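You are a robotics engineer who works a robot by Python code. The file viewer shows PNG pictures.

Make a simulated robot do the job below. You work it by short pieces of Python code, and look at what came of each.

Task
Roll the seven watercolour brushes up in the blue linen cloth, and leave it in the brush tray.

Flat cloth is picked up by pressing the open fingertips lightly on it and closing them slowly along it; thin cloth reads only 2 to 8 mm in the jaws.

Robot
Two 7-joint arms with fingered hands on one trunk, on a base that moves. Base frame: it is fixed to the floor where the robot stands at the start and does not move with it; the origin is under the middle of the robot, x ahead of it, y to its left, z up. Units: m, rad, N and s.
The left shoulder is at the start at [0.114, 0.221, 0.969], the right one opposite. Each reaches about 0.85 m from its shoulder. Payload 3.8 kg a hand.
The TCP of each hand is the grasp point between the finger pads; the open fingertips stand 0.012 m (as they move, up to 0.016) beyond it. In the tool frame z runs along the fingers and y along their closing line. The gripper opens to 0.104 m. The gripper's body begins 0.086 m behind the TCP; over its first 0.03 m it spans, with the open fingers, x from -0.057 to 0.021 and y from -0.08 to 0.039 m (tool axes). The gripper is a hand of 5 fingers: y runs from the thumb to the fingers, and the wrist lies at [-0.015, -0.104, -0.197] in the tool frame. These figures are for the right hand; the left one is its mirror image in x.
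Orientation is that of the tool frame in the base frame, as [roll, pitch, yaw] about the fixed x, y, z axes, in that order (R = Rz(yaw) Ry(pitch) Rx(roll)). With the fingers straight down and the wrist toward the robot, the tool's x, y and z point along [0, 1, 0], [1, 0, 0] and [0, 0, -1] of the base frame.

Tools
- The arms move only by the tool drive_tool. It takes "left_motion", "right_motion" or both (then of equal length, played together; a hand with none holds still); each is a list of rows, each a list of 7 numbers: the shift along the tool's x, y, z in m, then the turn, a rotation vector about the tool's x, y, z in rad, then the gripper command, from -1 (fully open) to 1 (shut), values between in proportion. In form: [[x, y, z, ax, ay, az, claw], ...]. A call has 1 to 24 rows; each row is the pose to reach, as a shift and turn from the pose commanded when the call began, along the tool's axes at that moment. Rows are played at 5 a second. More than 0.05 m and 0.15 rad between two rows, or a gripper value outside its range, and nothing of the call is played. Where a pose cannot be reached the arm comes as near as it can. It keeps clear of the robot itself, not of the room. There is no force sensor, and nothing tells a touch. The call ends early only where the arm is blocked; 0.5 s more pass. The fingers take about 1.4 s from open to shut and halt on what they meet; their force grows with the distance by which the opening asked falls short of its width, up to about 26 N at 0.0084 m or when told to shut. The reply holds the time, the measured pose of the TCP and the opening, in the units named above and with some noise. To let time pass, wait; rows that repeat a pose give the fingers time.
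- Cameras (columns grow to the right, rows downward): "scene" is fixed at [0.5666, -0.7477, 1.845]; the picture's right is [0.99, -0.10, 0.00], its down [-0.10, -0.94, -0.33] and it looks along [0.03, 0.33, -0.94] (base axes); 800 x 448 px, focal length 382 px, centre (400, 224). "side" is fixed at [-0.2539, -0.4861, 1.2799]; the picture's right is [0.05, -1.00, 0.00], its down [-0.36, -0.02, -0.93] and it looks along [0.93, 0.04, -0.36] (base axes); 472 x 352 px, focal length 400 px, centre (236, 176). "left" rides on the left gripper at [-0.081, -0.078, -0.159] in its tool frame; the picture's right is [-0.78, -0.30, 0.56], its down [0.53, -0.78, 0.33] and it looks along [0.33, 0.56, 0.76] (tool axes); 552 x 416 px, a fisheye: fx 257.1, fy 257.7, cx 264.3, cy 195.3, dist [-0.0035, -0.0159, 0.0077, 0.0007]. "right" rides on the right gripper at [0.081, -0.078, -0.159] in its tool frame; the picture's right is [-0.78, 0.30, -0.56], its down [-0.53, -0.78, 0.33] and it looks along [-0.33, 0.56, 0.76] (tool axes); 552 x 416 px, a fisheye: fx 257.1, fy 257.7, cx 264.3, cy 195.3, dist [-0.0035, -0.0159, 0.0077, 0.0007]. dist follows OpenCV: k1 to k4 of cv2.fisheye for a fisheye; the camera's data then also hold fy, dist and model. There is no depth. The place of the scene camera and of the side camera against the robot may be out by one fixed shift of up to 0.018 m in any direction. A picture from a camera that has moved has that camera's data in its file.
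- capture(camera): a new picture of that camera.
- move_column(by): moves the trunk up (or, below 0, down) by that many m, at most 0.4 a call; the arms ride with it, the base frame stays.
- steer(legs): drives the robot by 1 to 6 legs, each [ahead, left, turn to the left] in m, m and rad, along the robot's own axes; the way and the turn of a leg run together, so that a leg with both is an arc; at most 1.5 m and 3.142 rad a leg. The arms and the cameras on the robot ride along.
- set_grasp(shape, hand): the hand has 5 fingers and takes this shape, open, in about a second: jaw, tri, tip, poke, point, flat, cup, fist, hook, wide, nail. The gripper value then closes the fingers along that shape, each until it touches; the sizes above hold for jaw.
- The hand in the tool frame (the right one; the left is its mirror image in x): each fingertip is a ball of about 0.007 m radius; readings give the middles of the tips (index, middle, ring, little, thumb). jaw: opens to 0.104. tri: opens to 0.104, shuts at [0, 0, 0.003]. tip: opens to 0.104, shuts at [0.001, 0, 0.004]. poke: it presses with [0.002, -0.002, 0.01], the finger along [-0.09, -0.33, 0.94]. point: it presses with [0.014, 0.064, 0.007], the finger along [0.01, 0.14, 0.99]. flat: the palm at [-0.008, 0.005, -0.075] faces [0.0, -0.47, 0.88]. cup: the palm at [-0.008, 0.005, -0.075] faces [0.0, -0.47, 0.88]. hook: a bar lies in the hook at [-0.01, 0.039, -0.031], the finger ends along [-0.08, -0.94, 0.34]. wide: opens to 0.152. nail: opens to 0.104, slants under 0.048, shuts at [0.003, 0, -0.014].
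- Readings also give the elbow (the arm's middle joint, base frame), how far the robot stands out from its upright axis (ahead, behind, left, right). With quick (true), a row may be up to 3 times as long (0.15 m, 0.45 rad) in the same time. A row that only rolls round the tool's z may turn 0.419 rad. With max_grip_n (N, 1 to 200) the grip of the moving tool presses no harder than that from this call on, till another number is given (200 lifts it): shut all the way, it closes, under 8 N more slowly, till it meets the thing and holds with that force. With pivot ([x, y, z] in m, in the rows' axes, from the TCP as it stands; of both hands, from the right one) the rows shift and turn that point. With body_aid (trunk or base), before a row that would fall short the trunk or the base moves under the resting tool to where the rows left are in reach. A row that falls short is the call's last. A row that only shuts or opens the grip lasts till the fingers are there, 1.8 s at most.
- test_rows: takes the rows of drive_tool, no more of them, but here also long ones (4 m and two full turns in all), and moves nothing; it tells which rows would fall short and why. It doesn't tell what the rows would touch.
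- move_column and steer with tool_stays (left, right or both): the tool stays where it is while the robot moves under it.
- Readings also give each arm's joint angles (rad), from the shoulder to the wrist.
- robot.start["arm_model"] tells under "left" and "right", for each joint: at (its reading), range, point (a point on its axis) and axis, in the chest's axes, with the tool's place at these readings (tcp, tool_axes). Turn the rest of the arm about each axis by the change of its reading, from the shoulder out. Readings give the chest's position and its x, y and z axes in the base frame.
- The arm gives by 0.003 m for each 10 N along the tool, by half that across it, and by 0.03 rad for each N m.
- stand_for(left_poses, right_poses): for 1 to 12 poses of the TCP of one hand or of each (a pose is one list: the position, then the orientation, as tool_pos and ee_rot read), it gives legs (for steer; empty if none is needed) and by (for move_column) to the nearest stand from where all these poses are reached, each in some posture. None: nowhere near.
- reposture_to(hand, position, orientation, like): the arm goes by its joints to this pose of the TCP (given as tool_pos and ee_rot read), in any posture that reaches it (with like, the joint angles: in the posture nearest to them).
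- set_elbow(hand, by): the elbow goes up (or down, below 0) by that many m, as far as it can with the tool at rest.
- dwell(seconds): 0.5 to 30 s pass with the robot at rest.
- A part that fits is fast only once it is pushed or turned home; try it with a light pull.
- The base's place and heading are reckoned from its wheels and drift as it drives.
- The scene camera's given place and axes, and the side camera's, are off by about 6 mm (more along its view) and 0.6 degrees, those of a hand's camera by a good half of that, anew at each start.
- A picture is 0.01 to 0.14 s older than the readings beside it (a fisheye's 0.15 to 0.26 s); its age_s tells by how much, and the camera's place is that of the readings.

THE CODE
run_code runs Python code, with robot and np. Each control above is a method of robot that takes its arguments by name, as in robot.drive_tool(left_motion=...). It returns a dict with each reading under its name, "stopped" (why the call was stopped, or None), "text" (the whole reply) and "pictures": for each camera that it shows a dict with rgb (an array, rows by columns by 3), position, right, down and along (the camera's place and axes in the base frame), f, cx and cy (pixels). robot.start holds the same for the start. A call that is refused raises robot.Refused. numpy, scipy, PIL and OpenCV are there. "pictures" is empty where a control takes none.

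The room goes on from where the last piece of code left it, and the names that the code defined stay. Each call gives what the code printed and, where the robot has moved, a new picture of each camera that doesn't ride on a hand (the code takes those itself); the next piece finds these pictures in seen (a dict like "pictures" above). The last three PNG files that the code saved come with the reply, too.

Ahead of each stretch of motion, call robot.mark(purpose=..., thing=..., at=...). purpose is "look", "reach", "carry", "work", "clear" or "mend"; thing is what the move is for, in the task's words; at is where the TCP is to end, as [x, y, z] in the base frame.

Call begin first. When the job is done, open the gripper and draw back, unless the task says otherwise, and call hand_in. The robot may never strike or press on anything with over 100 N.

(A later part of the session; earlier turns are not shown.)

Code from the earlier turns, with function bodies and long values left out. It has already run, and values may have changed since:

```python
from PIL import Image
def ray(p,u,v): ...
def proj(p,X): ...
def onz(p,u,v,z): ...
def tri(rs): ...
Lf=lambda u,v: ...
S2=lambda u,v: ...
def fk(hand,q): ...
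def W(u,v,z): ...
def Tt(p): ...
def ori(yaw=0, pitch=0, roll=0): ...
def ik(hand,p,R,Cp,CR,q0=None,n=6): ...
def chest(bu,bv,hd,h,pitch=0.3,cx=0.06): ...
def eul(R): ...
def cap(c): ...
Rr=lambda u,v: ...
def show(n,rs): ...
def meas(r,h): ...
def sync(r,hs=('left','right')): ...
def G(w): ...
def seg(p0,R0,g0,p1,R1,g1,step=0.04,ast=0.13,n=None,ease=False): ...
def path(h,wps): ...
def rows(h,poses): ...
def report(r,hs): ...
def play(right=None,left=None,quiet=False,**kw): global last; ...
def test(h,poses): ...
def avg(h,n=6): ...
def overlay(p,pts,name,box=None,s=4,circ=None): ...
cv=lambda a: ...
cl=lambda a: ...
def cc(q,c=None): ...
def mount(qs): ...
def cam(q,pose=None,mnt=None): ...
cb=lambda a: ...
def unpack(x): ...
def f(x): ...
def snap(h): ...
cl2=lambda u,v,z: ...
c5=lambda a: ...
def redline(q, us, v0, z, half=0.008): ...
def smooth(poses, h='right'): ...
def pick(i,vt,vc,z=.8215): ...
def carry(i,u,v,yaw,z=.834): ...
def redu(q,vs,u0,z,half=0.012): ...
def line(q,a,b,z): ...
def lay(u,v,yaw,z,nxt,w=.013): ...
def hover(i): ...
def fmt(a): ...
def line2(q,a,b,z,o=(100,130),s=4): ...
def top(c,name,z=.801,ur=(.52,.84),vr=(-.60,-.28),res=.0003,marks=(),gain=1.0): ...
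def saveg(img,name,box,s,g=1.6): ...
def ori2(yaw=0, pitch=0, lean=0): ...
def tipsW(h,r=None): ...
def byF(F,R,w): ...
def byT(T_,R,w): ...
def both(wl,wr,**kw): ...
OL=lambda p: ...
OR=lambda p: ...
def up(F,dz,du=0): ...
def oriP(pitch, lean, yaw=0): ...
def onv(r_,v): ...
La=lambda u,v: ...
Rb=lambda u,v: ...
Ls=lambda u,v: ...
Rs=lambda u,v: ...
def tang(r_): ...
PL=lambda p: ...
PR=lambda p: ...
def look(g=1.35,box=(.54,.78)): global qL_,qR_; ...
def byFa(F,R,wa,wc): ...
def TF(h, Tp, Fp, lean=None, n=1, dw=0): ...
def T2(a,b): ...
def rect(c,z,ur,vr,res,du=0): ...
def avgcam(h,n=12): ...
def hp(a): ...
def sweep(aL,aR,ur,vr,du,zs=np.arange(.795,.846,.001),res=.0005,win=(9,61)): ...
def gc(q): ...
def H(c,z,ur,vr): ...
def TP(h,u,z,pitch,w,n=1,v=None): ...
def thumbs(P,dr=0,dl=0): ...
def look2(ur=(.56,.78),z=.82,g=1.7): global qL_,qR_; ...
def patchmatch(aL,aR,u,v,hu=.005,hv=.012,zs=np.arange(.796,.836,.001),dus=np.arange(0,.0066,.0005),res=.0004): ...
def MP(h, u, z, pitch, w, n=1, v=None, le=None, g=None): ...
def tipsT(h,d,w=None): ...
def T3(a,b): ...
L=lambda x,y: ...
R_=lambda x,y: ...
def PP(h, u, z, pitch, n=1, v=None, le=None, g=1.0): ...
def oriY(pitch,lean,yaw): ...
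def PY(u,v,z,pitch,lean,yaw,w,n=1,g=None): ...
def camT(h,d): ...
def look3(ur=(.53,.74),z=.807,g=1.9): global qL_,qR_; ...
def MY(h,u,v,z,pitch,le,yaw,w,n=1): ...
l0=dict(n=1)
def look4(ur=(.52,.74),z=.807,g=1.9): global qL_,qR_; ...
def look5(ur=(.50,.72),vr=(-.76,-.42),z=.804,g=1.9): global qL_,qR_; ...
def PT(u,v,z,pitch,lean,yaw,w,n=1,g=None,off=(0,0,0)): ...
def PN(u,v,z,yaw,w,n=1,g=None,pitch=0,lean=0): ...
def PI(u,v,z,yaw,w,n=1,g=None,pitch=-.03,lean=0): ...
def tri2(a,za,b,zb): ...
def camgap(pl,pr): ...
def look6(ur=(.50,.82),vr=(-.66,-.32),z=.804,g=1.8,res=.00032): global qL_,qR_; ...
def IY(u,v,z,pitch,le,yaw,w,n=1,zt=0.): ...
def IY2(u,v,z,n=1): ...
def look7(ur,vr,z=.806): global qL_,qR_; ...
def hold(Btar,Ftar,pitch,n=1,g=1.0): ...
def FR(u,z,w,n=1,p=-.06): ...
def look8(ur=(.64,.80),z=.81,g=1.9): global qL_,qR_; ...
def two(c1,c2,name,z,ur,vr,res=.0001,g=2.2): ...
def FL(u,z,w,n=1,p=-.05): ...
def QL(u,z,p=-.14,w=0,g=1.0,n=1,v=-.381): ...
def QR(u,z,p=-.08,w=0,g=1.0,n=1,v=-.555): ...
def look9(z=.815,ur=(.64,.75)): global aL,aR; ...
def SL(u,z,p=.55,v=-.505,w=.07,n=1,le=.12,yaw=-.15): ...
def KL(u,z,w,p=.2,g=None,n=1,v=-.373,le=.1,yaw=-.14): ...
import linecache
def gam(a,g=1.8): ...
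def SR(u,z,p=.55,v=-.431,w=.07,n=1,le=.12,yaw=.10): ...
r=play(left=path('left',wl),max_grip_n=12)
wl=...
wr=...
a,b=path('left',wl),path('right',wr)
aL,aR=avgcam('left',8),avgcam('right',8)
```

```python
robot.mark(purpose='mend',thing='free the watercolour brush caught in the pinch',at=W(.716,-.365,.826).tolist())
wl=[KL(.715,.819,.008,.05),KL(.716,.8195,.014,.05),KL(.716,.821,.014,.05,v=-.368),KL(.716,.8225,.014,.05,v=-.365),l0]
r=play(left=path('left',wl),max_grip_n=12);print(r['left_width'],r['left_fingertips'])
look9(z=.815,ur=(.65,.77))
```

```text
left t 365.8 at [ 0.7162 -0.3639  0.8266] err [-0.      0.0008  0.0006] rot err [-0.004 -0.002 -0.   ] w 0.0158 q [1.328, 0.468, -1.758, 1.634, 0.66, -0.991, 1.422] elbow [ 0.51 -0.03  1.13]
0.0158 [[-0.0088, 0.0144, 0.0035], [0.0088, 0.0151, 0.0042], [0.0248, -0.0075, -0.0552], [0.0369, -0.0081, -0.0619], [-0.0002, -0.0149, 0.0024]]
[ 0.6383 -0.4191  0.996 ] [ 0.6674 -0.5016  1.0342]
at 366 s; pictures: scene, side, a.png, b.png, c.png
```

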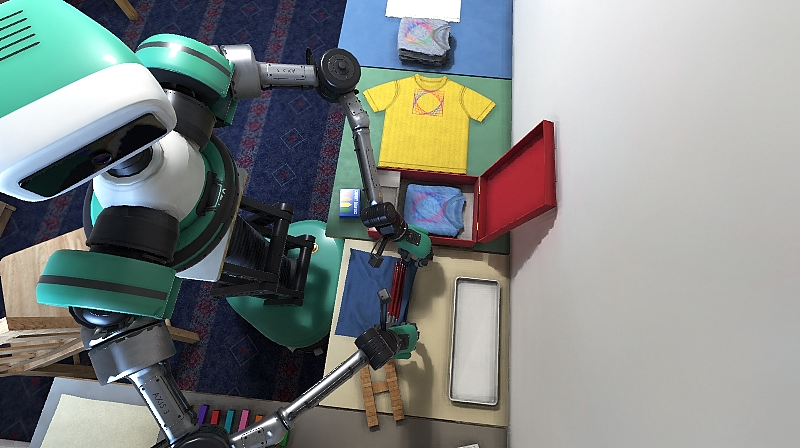

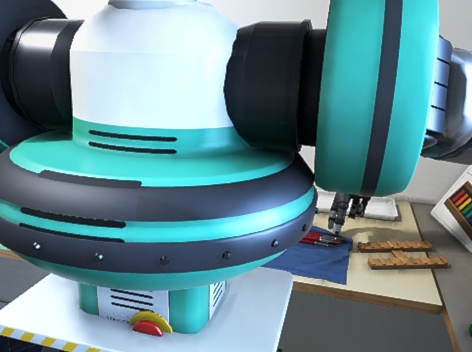

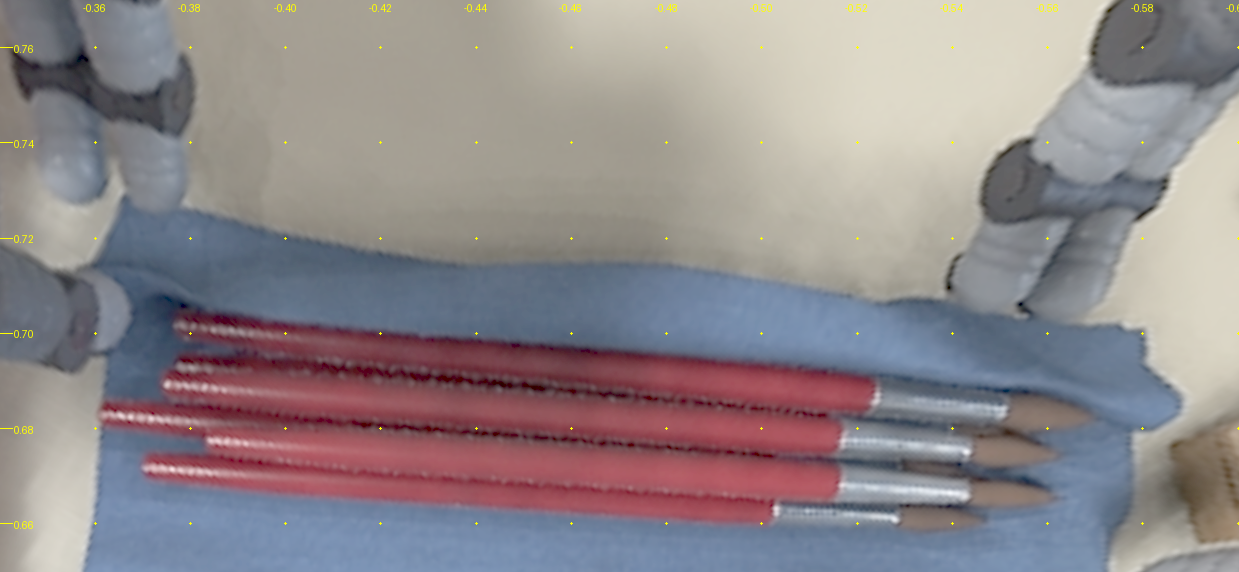

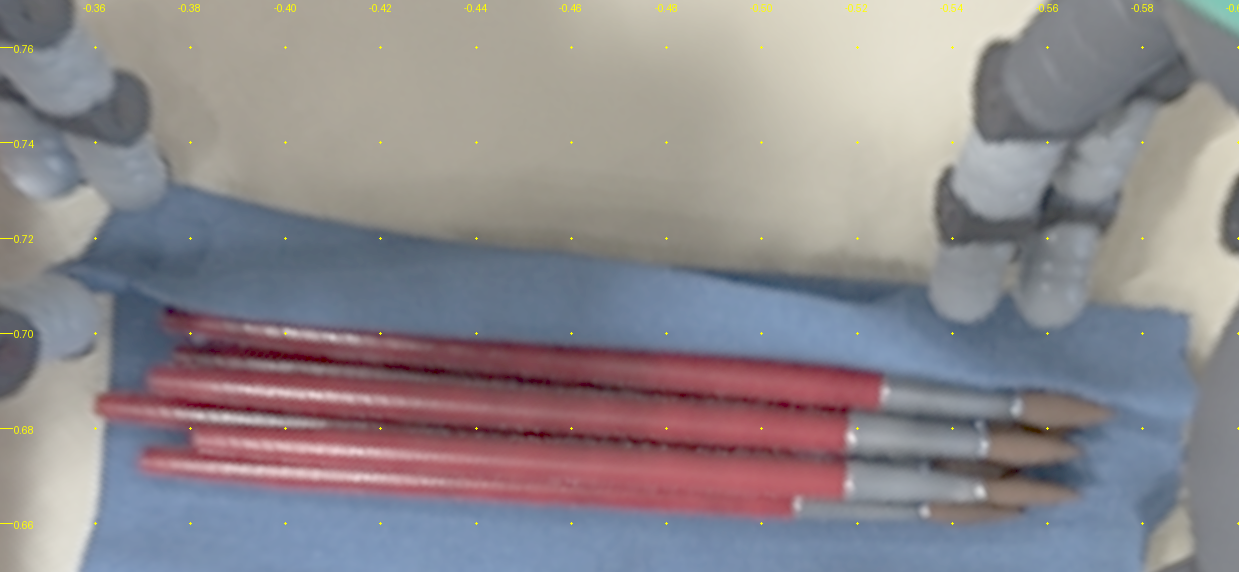

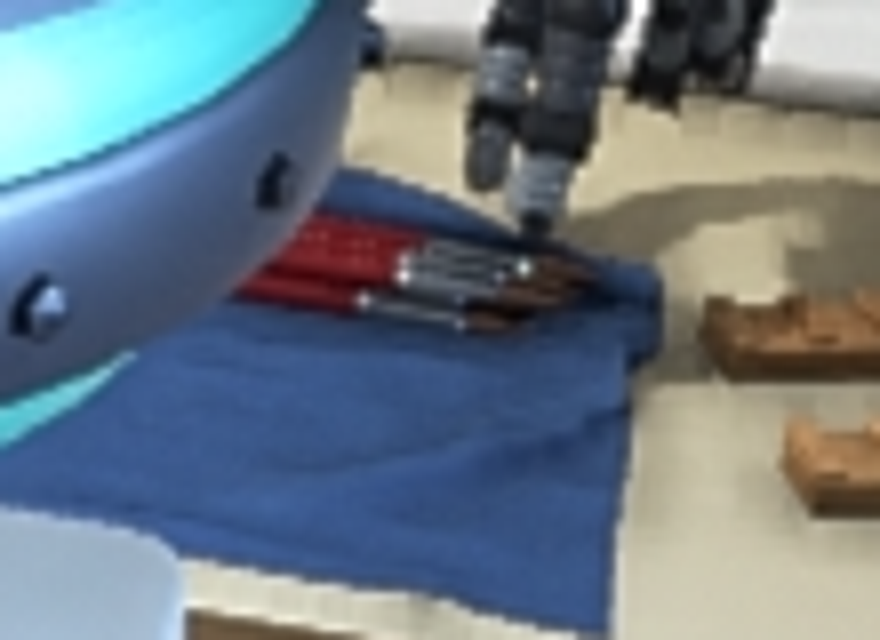

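```python
robot.mark(purpose='mend',thing='curled hem of the blue linen cloth',at=W(.724,-.42,.822).tolist())
def KL(u,z,w,p=.03,g=None,n=1,v=-.42,le=.1,yaw=-.11): return PY(u,v,z,p,-le,yaw,w,n,g)
def SR(u,z,p=.55,v=-.478,w=.07,n=1,le=.12,yaw=.06): return MY('right',u,v,z,p,le,yaw,w,n)
wl=[KL(.716,.838,.018,.05,v=-.367,yaw=-.14),KL(.720,.843,.028,.04,v=-.39,yaw=-.125),KL(.722,.839,.03,v=-.413),KL(.723,.833,.03),KL(.724,.8285,.03),KL(.726,.824,.024),KL(.726,.8215,.018),l0]
wr=[SR(.725,.838,.42,-.556,.057,le=.2),SR(.750,.836,.48,-.552,.062,le=.2),SR(.770,.828,.54,-.545,.067,le=.2),SR(.775,.823,.55,-.54,le=.2),l0,l0,l0,l0]
a,b=path('left',wl),path('right',wr);print(camgap(a,b))
t=robot.test_rows(left_motion=rows('left',a),right_motion=rows('right',b))['text'];print(t[:200])
print([tipsT('left',d)[2] for d in wl[:-1]])
if t.startswith('every') and min(camgap(a,b))>.056:
    r=both(wl,wr,max_grip_n=12)
    look9(z=.82,ur=(.65,.77))
```

```text
[0.103, 0.104, 0.12, 0.123, 0.124, 0.123, 0.124, 0.124]
every row is in reach
left fingertips at the last pose, as now bent (base frame): [[0.635, -0.572, 0.822], [0.641, -0.555, 0.82], [0.628, -0.528, 0.878], [0.631, -0.517, 0.884], [0.61, -0.554, 0.823]]
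[[0.7002, -0.3647, 0.8393], [0.6992, -0.3873, 0.8443], [0.7002, -0.4105, 0.8402], [0.7012, -0.4175, 0.8342], [0.7022, -0.4175, 0.8297], [0.7071, -0.4179, 0.8251], [0.7101, -0.4182, 0.8225]]
right t 367.9 at [ 0.7433 -0.5347  0.8493] err [ 0.0015 -0.0005 -0.0005] rot err [0.005 0.002 0.   ] w 0.0685 q [1.307, 0.648, -1.491, 1.199, 1.468, -1.201, 0.565] elbow [ 0.47 -0.73  1.14]
left t 367.9 at [ 0.7251 -0.4198  0.826 ] err [-0.0011 -0.0002  0.001 ] rot err [-0.     0.002  0.002] w 0.0195 q [1.328, 0.278, -1.761, 1.478, 0.654, -1.031, 1.484] elbow [ 0.52 -0.08  1.13]
left tips [[0.7399, -0.4289, 0.8211], [0.7409, -0.4122, 0.8209], [0.711, -0.4187, 0.8242]] [[-0.0073, 0.0148, 0.0042], [0.0094, 0.014, 0.0027], [-0.0006, -0.0151, 0.0013]]
right tips [[0.7751, -0.5226, 0.8263], [0.7759, -0.5403, 0.8229], [0.704, -0.5354, 0.8695]] [[0.0089, 0.0413, 0.0041], [-0.0091, 0.0428, 0.0035], [0.0004, -0.0425, 0.0031]]
[ 0.6465 -0.476   0.9935] [ 0.765  -0.4838  1.0341]
at 368 s; pictures: scene, side, a.png, b.png, c.png
```

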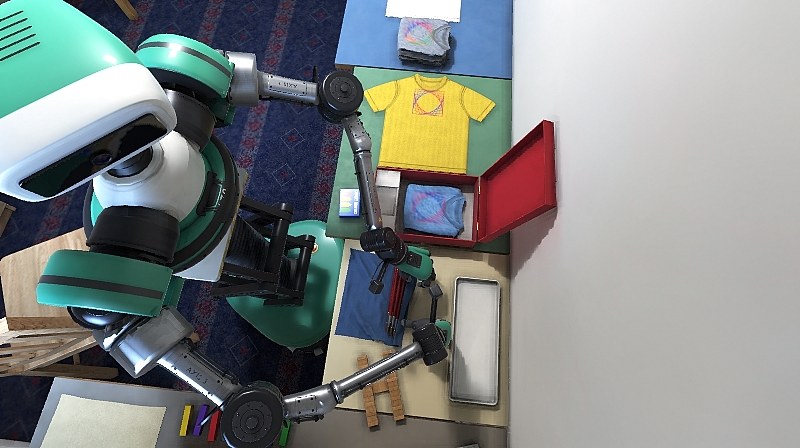

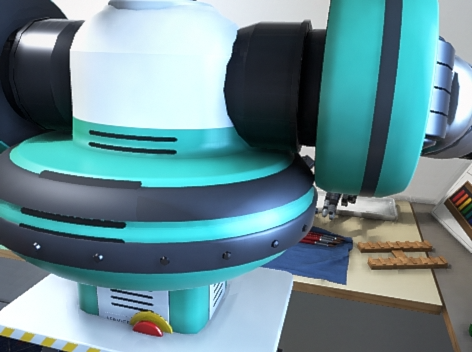

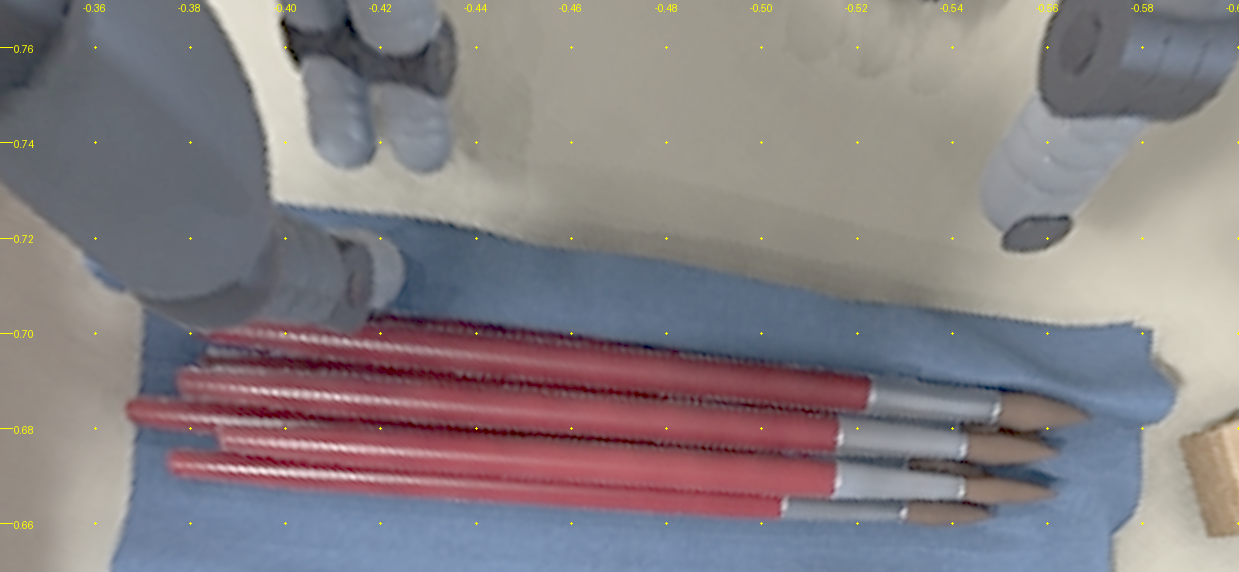

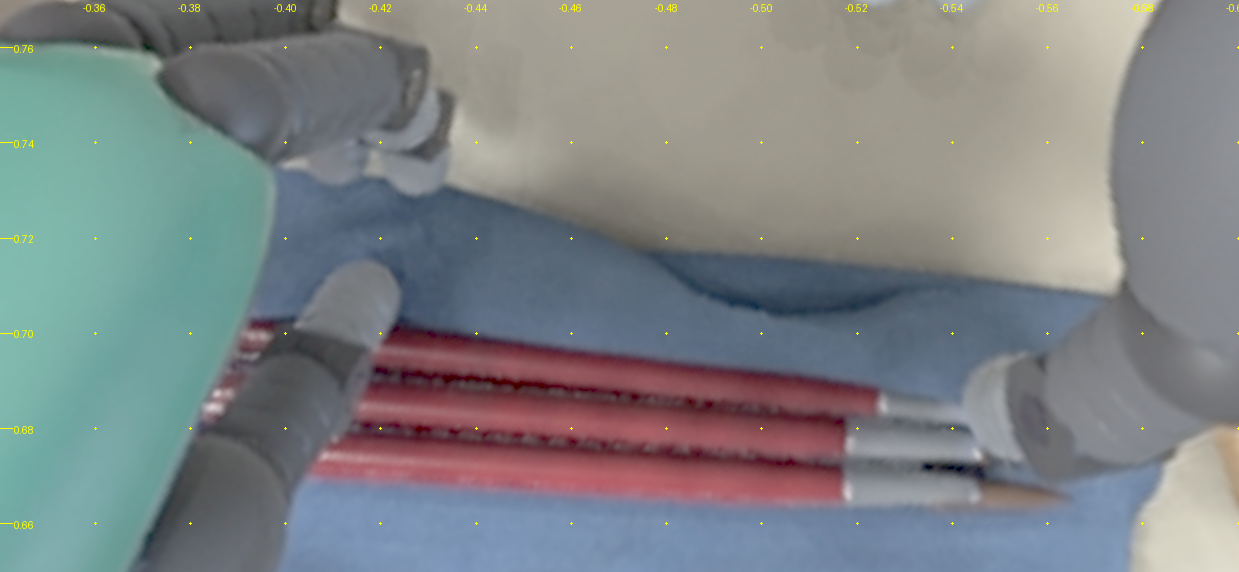

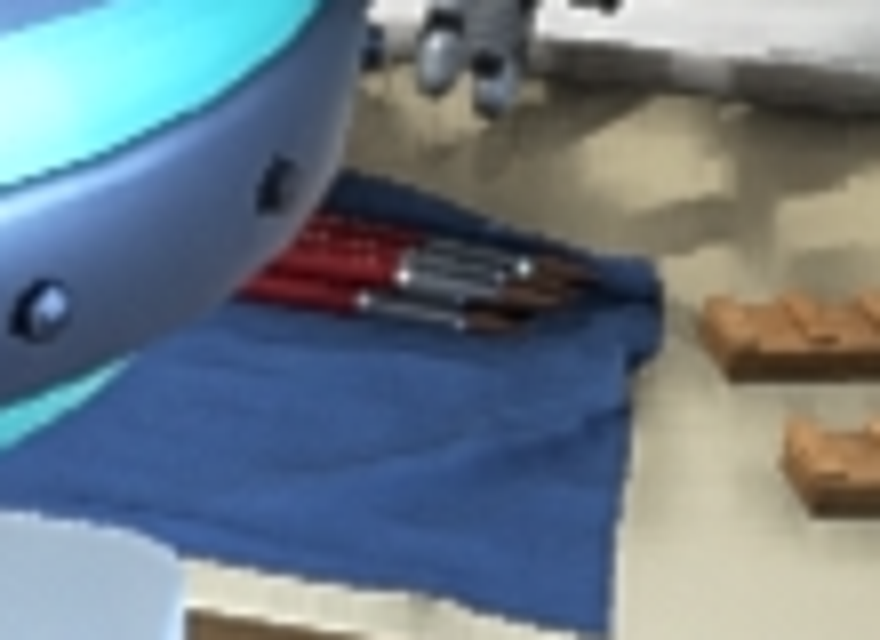

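```python
robot.mark(purpose='mend',thing='curled hem of the blue linen cloth',at=W(.716,-.42,.85).tolist())
wl=[KL(.728,.8185,.016),KL(.728,.816,.010),KL(.727,.815,.004),KL(.726,.815,0,g=1.0),l0]
r=play(left=path('left',wl),max_grip_n=12);print(r['left_width'],r['left_fingertips'])
wl=[KL(.7255,.823,0,-.02,g=1.0,le=.13),KL(.724,.831,0,-.10,g=1.0,le=.18),KL(.721,.838,0,-.18,g=1.0,le=.23),KL(.718,.843,0,-.25,g=1.0,le=.27),KL(.716,.846,0,-.28,g=1.0,le=.28),l0,l0]
wr=[l0,SR(.774,.821,.55,-.53,le=.19),SR(.772,.818,.55,-.515,le=.17),SR(.770,.815,.55,-.50,le=.15),SR(.767,.813,.55,-.488,le=.14),SR(.764,.812,.55,-.482,le=.13),l0]
a,b=path('left',wl),path('right',wr);print(camgap(a,b))
t=robot.test_rows(left_motion=rows('left',a),right_motion=rows('right',b))['text'];print(t[:100])
if t.startswith('every') and min(camgap(a,b))>.056:
    r=both(wl,wr,max_grip_n=12)
look9(z=.82,ur=(.65,.77))
```

```text
left t 369.8 at [ 0.7257 -0.4188  0.8188] err [-0.0005  0.0009  0.0003] rot err [-0.     0.002  0.002] w 0.0 q [1.314, 0.274, -1.763, 1.463, 0.644, -1.019, 1.484] elbow [ 0.52 -0.08  1.12]
0.0 [[-0.0094, 0.0054, 0.0034], [0.0087, 0.003, 0.0037], [0.0251, -0.0075, -0.0547], [0.0356, -0.0077, -0.0624], [-0.0015, -0.0075, 0.003]]
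[0.133, 0.143, 0.153, 0.163, 0.166, 0.163, 0.163]
every row is in reach
left fingertips at the last pose, as now bent (base frame): [[0.616, -0.567, 0
right t 371.7 at [ 0.7297 -0.4747  0.8389] err [-0.0007  0.0011  0.0006] rot err [0.003 0.003 0.002] w 0.0685 q [1.306, 0.538, -1.529, 1.243, 1.365, -1.215, 0.712] elbow [ 0.48 -0.7   1.14]
left t 371.7 at [ 0.7152 -0.4195  0.849 ] err [-0.     -0.0005 -0.0002] rot err [-0.003  0.003 -0.003] w 0.0 q [1.218, 0.454, -1.763, 1.74, 0.087, -0.972, 1.843] elbow [ 0.5  -0.03  1.1 ]
left tips [[0.7194, -0.429, 0.8485], [0.7176, -0.4113, 0.8436], [0.7145, -0.421, 0.8468]] [[-0.0086, 0.0049, 0.0047], [0.0092, 0.0, 0.0034], [-0.0014, -0.0011, 0.0027]]
right tips [[0.7635, -0.4644, 0.8142], [0.7649, -0.4823, 0.812], [0.6926, -0.4773, 0.8579]] [[0.0089, 0.0413, 0.0041], [-0.0091, 0.0428, 0.0035], [0.0004, -0.0425, 0.0031]]
[ 0.5888 -0.4391  0.996 ] [ 0.751  -0.4138  1.0194]
at 374 s; pictures: scene, side, a.png, b.png, c.png
```

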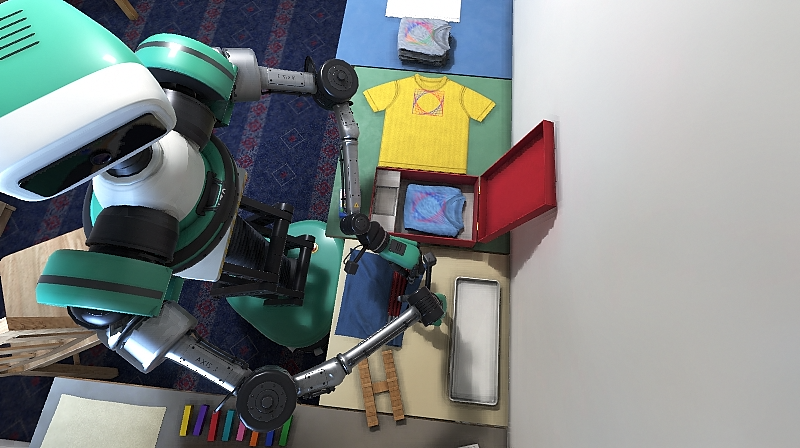

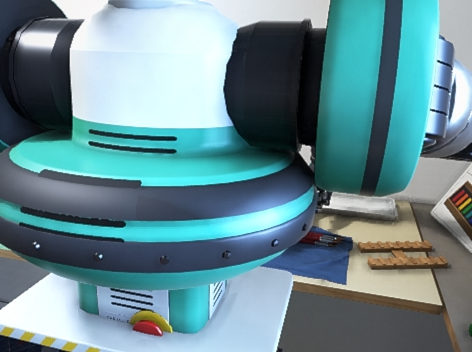

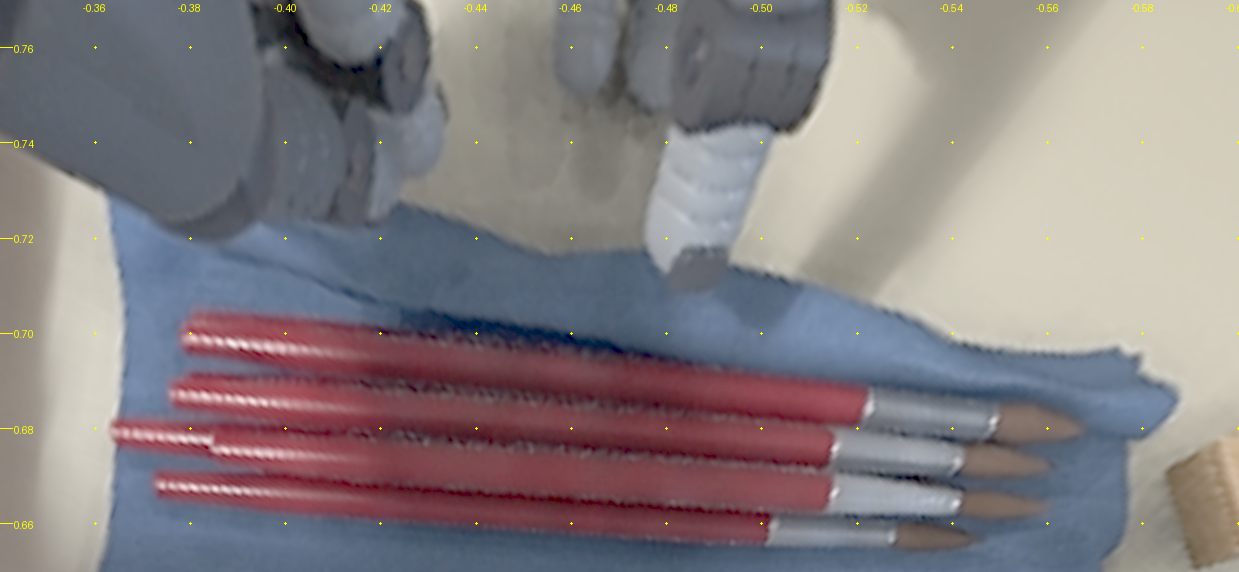

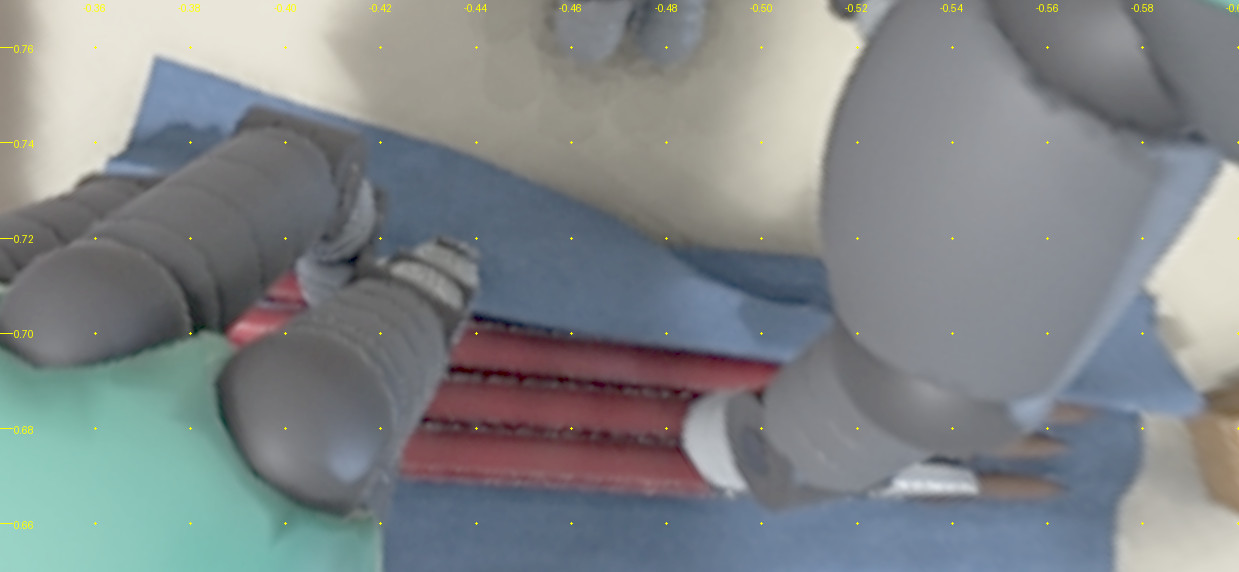

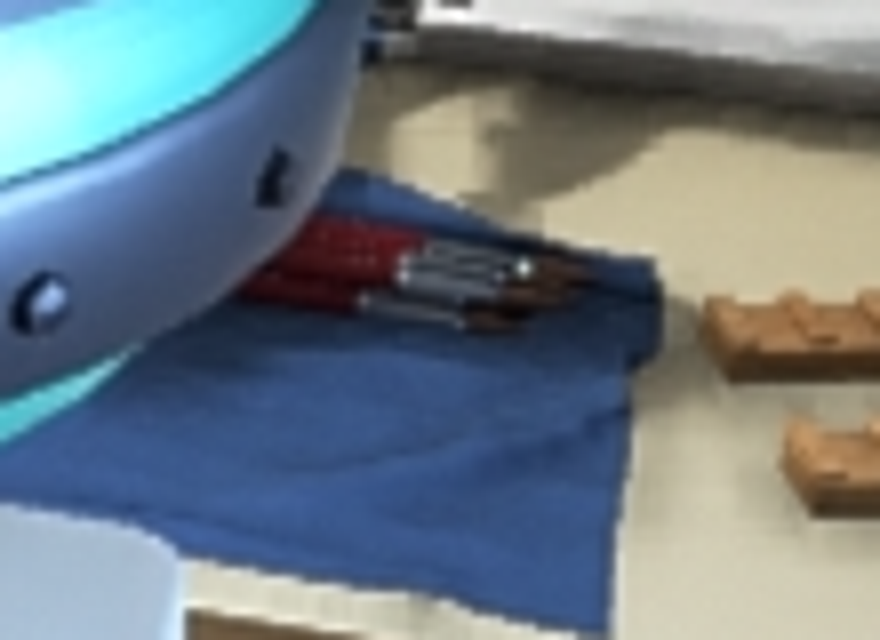

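```python
aL,aR=avgcam('left',10),avgcam('right',10)
top(aL,'a.png',z=.82,ur=(.67,.745),vr=(-.56,-.44),res=.0001,gain=2.8)
top(aR,'b.png',z=.82,ur=(.67,.745),vr=(-.56,-.44),res=.0001,gain=2.8)
Image.fromarray(gam(aR['rgb'],2.2)).crop((150,130,400,330)).resize((1250,1000),Image.BICUBIC).save('c.png')
qL_=snap('left');qR_=snap('right')
```

```text
at 378 s; pictures: a.png, b.png, c.png
```

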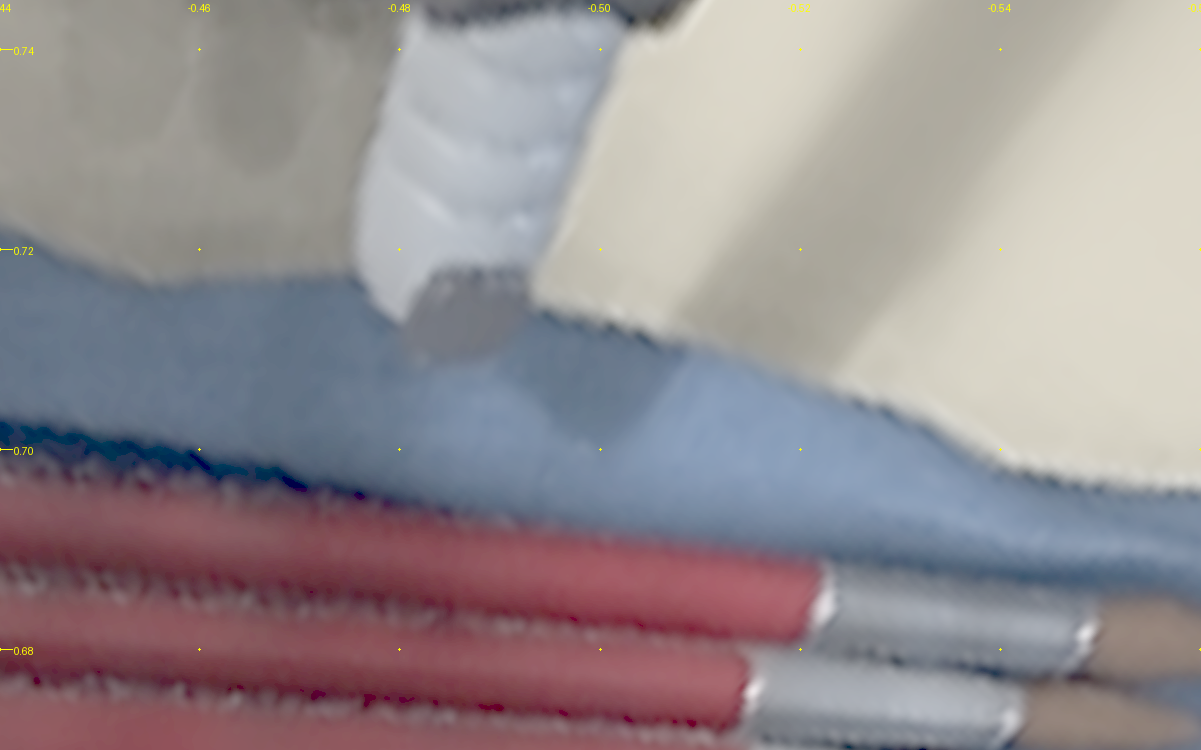

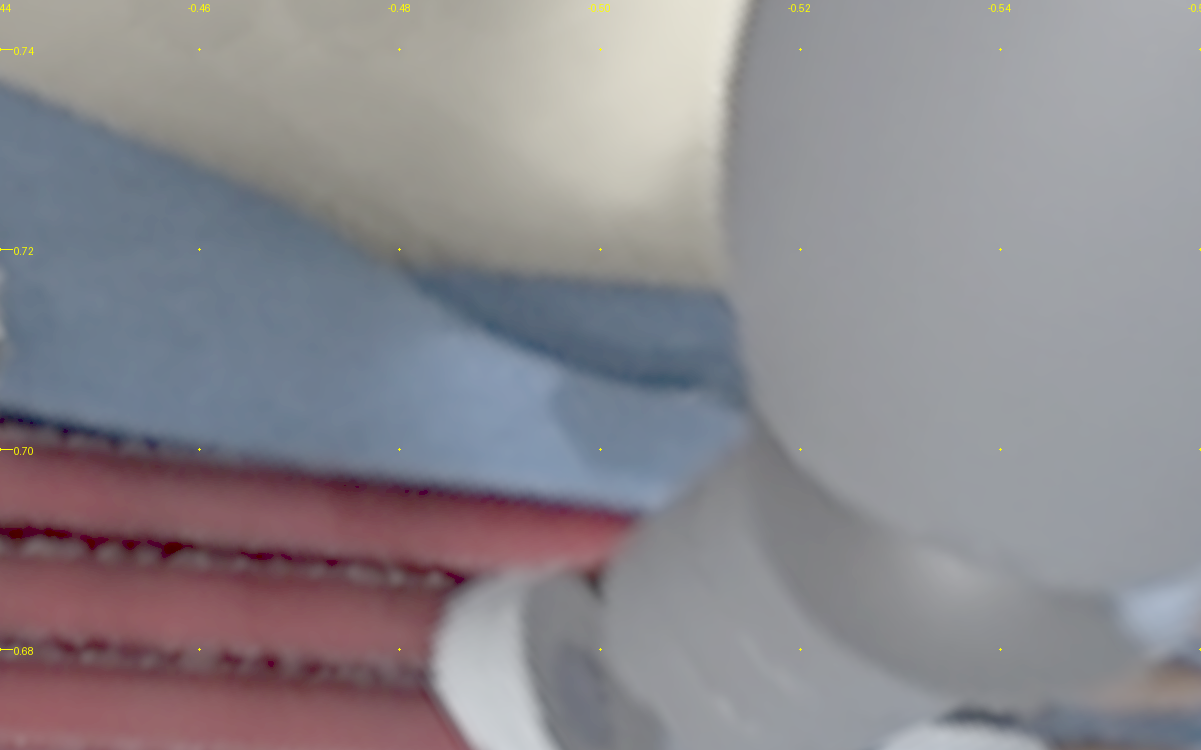

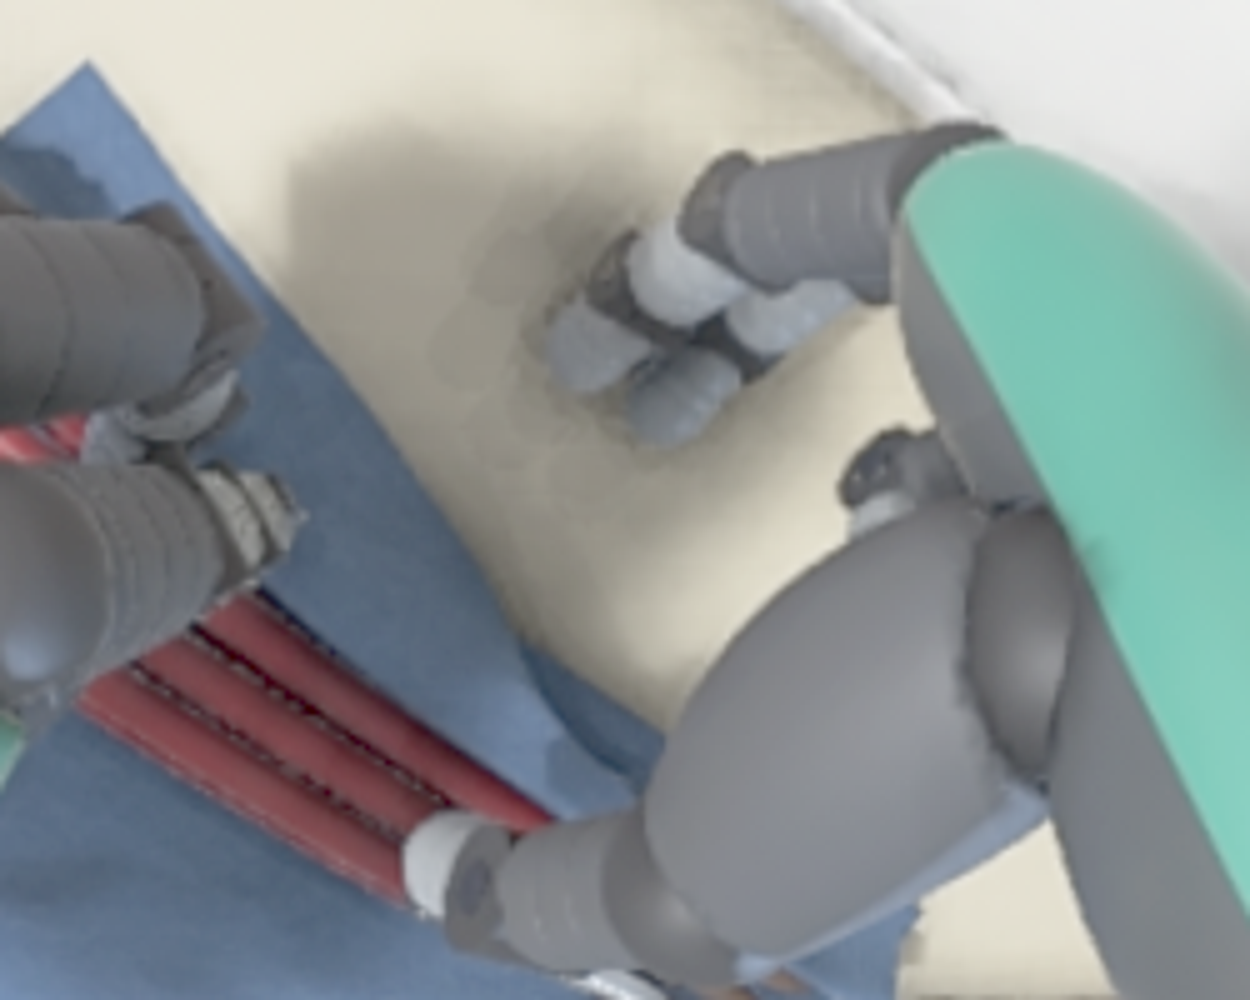

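```python
robot.mark(purpose='reach',thing='far hem of the blue linen cloth',at=W(.703,-.504,.824).tolist())
def SR(u,z,p=.62,v=-.512,w=.045,n=1,le=.10,yaw=-.03): return MY('right',u,v,z,p,le,yaw,w,n)
wr=[SR(.750,.813,.58,-.497,.06,le=.12,yaw=.02),SR(.734,.8135,.61,-.509,.05,le=.11),SR(.722,.8135),SR(.715,.8135),SR(.711,.8145),l0]
b=path('right',wr);print(camgap(path('left',[l0]),b));test('right',b+path('right',[SR(.709,.816,w=0)]))
print(tipsT('right',wr[-2]),tipsT('right',SR(.709,.816,w=.002)))
t=robot.test_rows(right_motion=rows('right',b))['text']
if t.startswith('every'):
    r=play(right=b);print(np.array([Tt(x) for x in tipsW('right')]).round(4))
    look9(z=.82,ur=(.65,.77))
```

```text
[0.16, 0.157, 0.149, 0.142, 0.138, 0.138]
every row is in reach
right fingertips at the last pose, as now bent (base frame): [[0.621, -0.637, 0.797], [0.616, -0.654, 0.796], [0.604, -0.674, 0.871], [0.603, -0.687, 0.876], [0.552, -0.63, 0.847]]
[[0.7125, -0.4945, 0.8159], [0.711, -0.512, 0.8145], [0.6644, -0.5019, 0.8503]] [[0.7105, -0.4945, 0.8174], [0.709, -0.512, 0.816], [0.6973, -0.503, 0.8268]]
right t 380.1 at [ 0.6903 -0.503   0.8369] err [0.0002 0.     0.0013] rot err [-0.003  0.004  0.001] w 0.0434 q [1.281, 0.67, -1.531, 1.412, 1.358, -1.269, 0.826] elbow [ 0.46 -0.73  1.14]
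[[ 0.7134 -0.4945  0.8158]
 [ 0.7103 -0.5124  0.8143]
 [ 0.7136 -0.5345  0.8819]
 [ 0.7152 -0.5461  0.8877]
 [ 0.6648 -0.5012  0.8502]]
[ 0.5888 -0.4391  0.996 ] [ 0.7278 -0.4385  1.013 ]
at 382 s; pictures: scene, side, a.png, b.png, c.png
```

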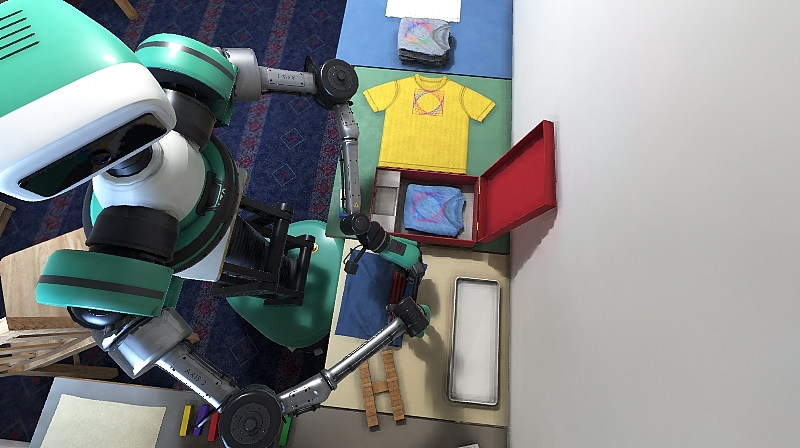

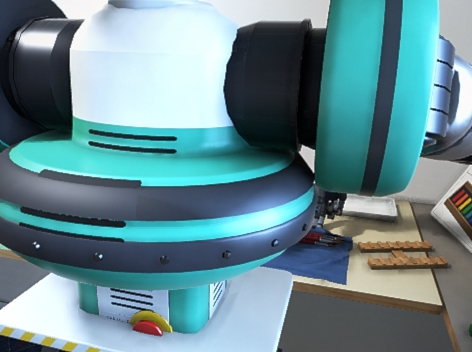

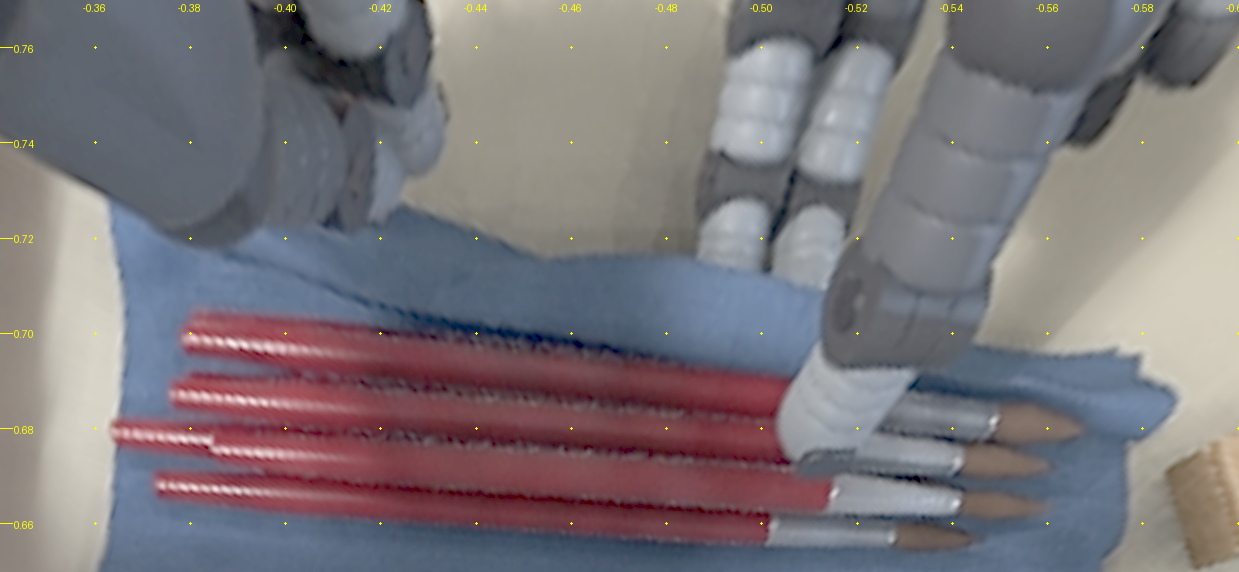

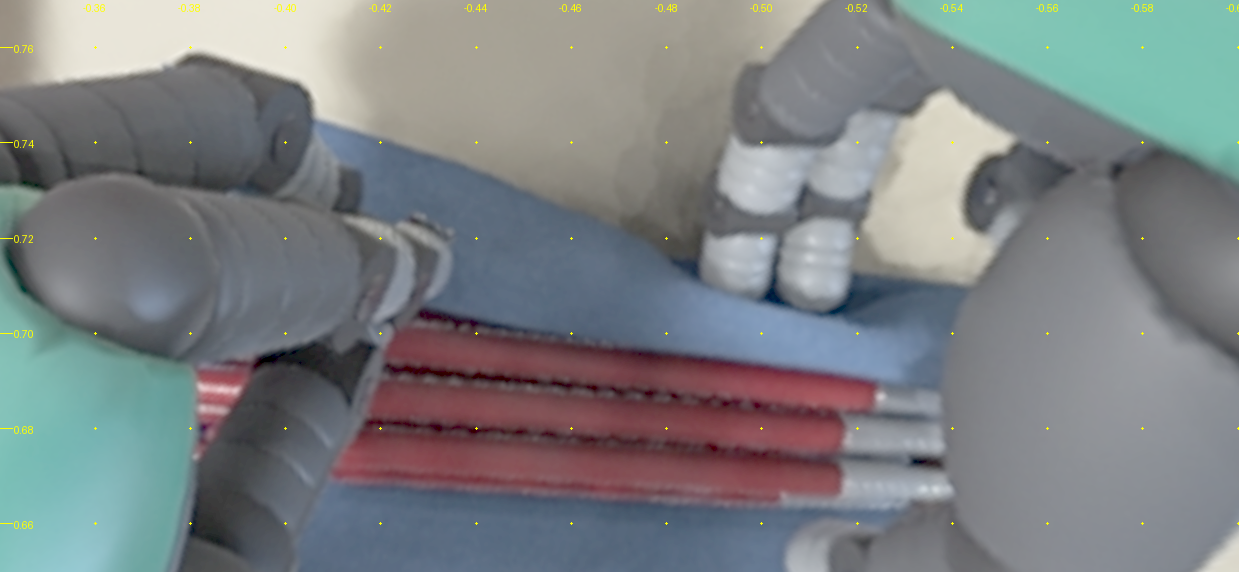

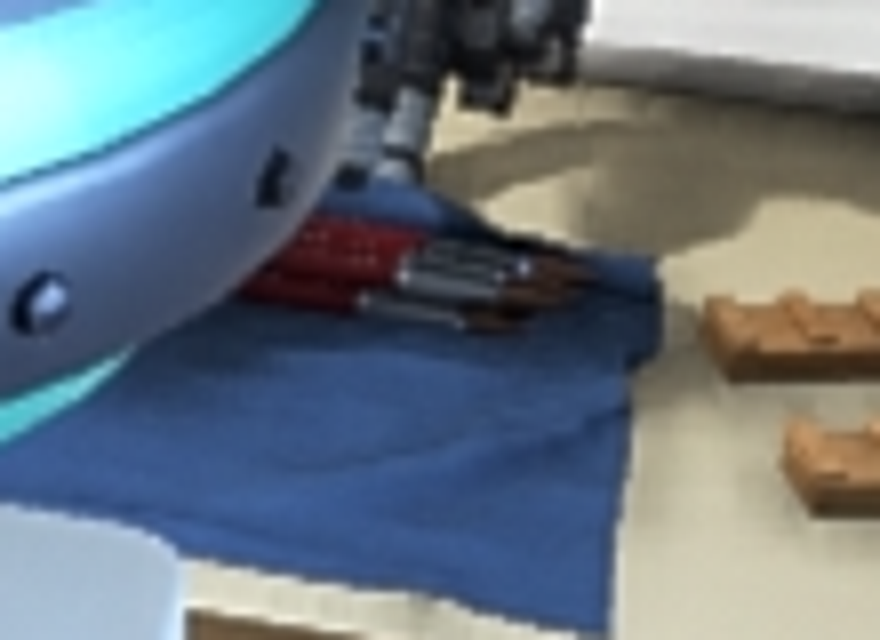

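```python
robot.mark(purpose='work',thing='fold the blue linen cloth over the brushes',at=W(.703,-.504,.845).tolist())
def fin(d): d=dict(d);d['g']=1.0;return d
wr=[SR(.7105,.815,.60,w=.030),SR(.7105,.8155,.58,w=.018),SR(.7105,.816,.56,w=.008),fin(SR(.7105,.816,.55,w=.001)),l0]
r=play(right=path('right',wr),max_grip_n=10);print(r['right_width'],r['right_fingertips']);print(np.array([Tt(x) for x in tipsW('right')]).round(4))
look9(z=.82,ur=(.65,.77))
```

```text
right t 383.5 at [ 0.7072 -0.5037  0.8231] err [ 0.0003 -0.0002 -0.001 ] rot err [-0.001  0.001  0.004] w 0.0 q [1.285, 0.651, -1.564, 1.379, 1.314, -1.19, 0.829] elbow [ 0.47 -0.73  1.13]
0.0 [[0.0099, 0.0021, 0.004], [-0.0083, 0.0039, 0.0047], [-0.0254, -0.007, -0.0547], [-0.0363, -0.0088, -0.0617], [-0.0001, -0.0114, 0.0037]]
[[ 0.7074 -0.4933  0.8204]
 [ 0.7071 -0.5113  0.8173]
 [ 0.7271 -0.5349  0.872 ]
 [ 0.7283 -0.5465  0.8779]
 [ 0.6953 -0.5029  0.8269]]
[ 0.5888 -0.4391  0.996 ] [ 0.7321 -0.4386  1.0035]
at 385 s; pictures: scene, side, a.png, b.png, c.png
```

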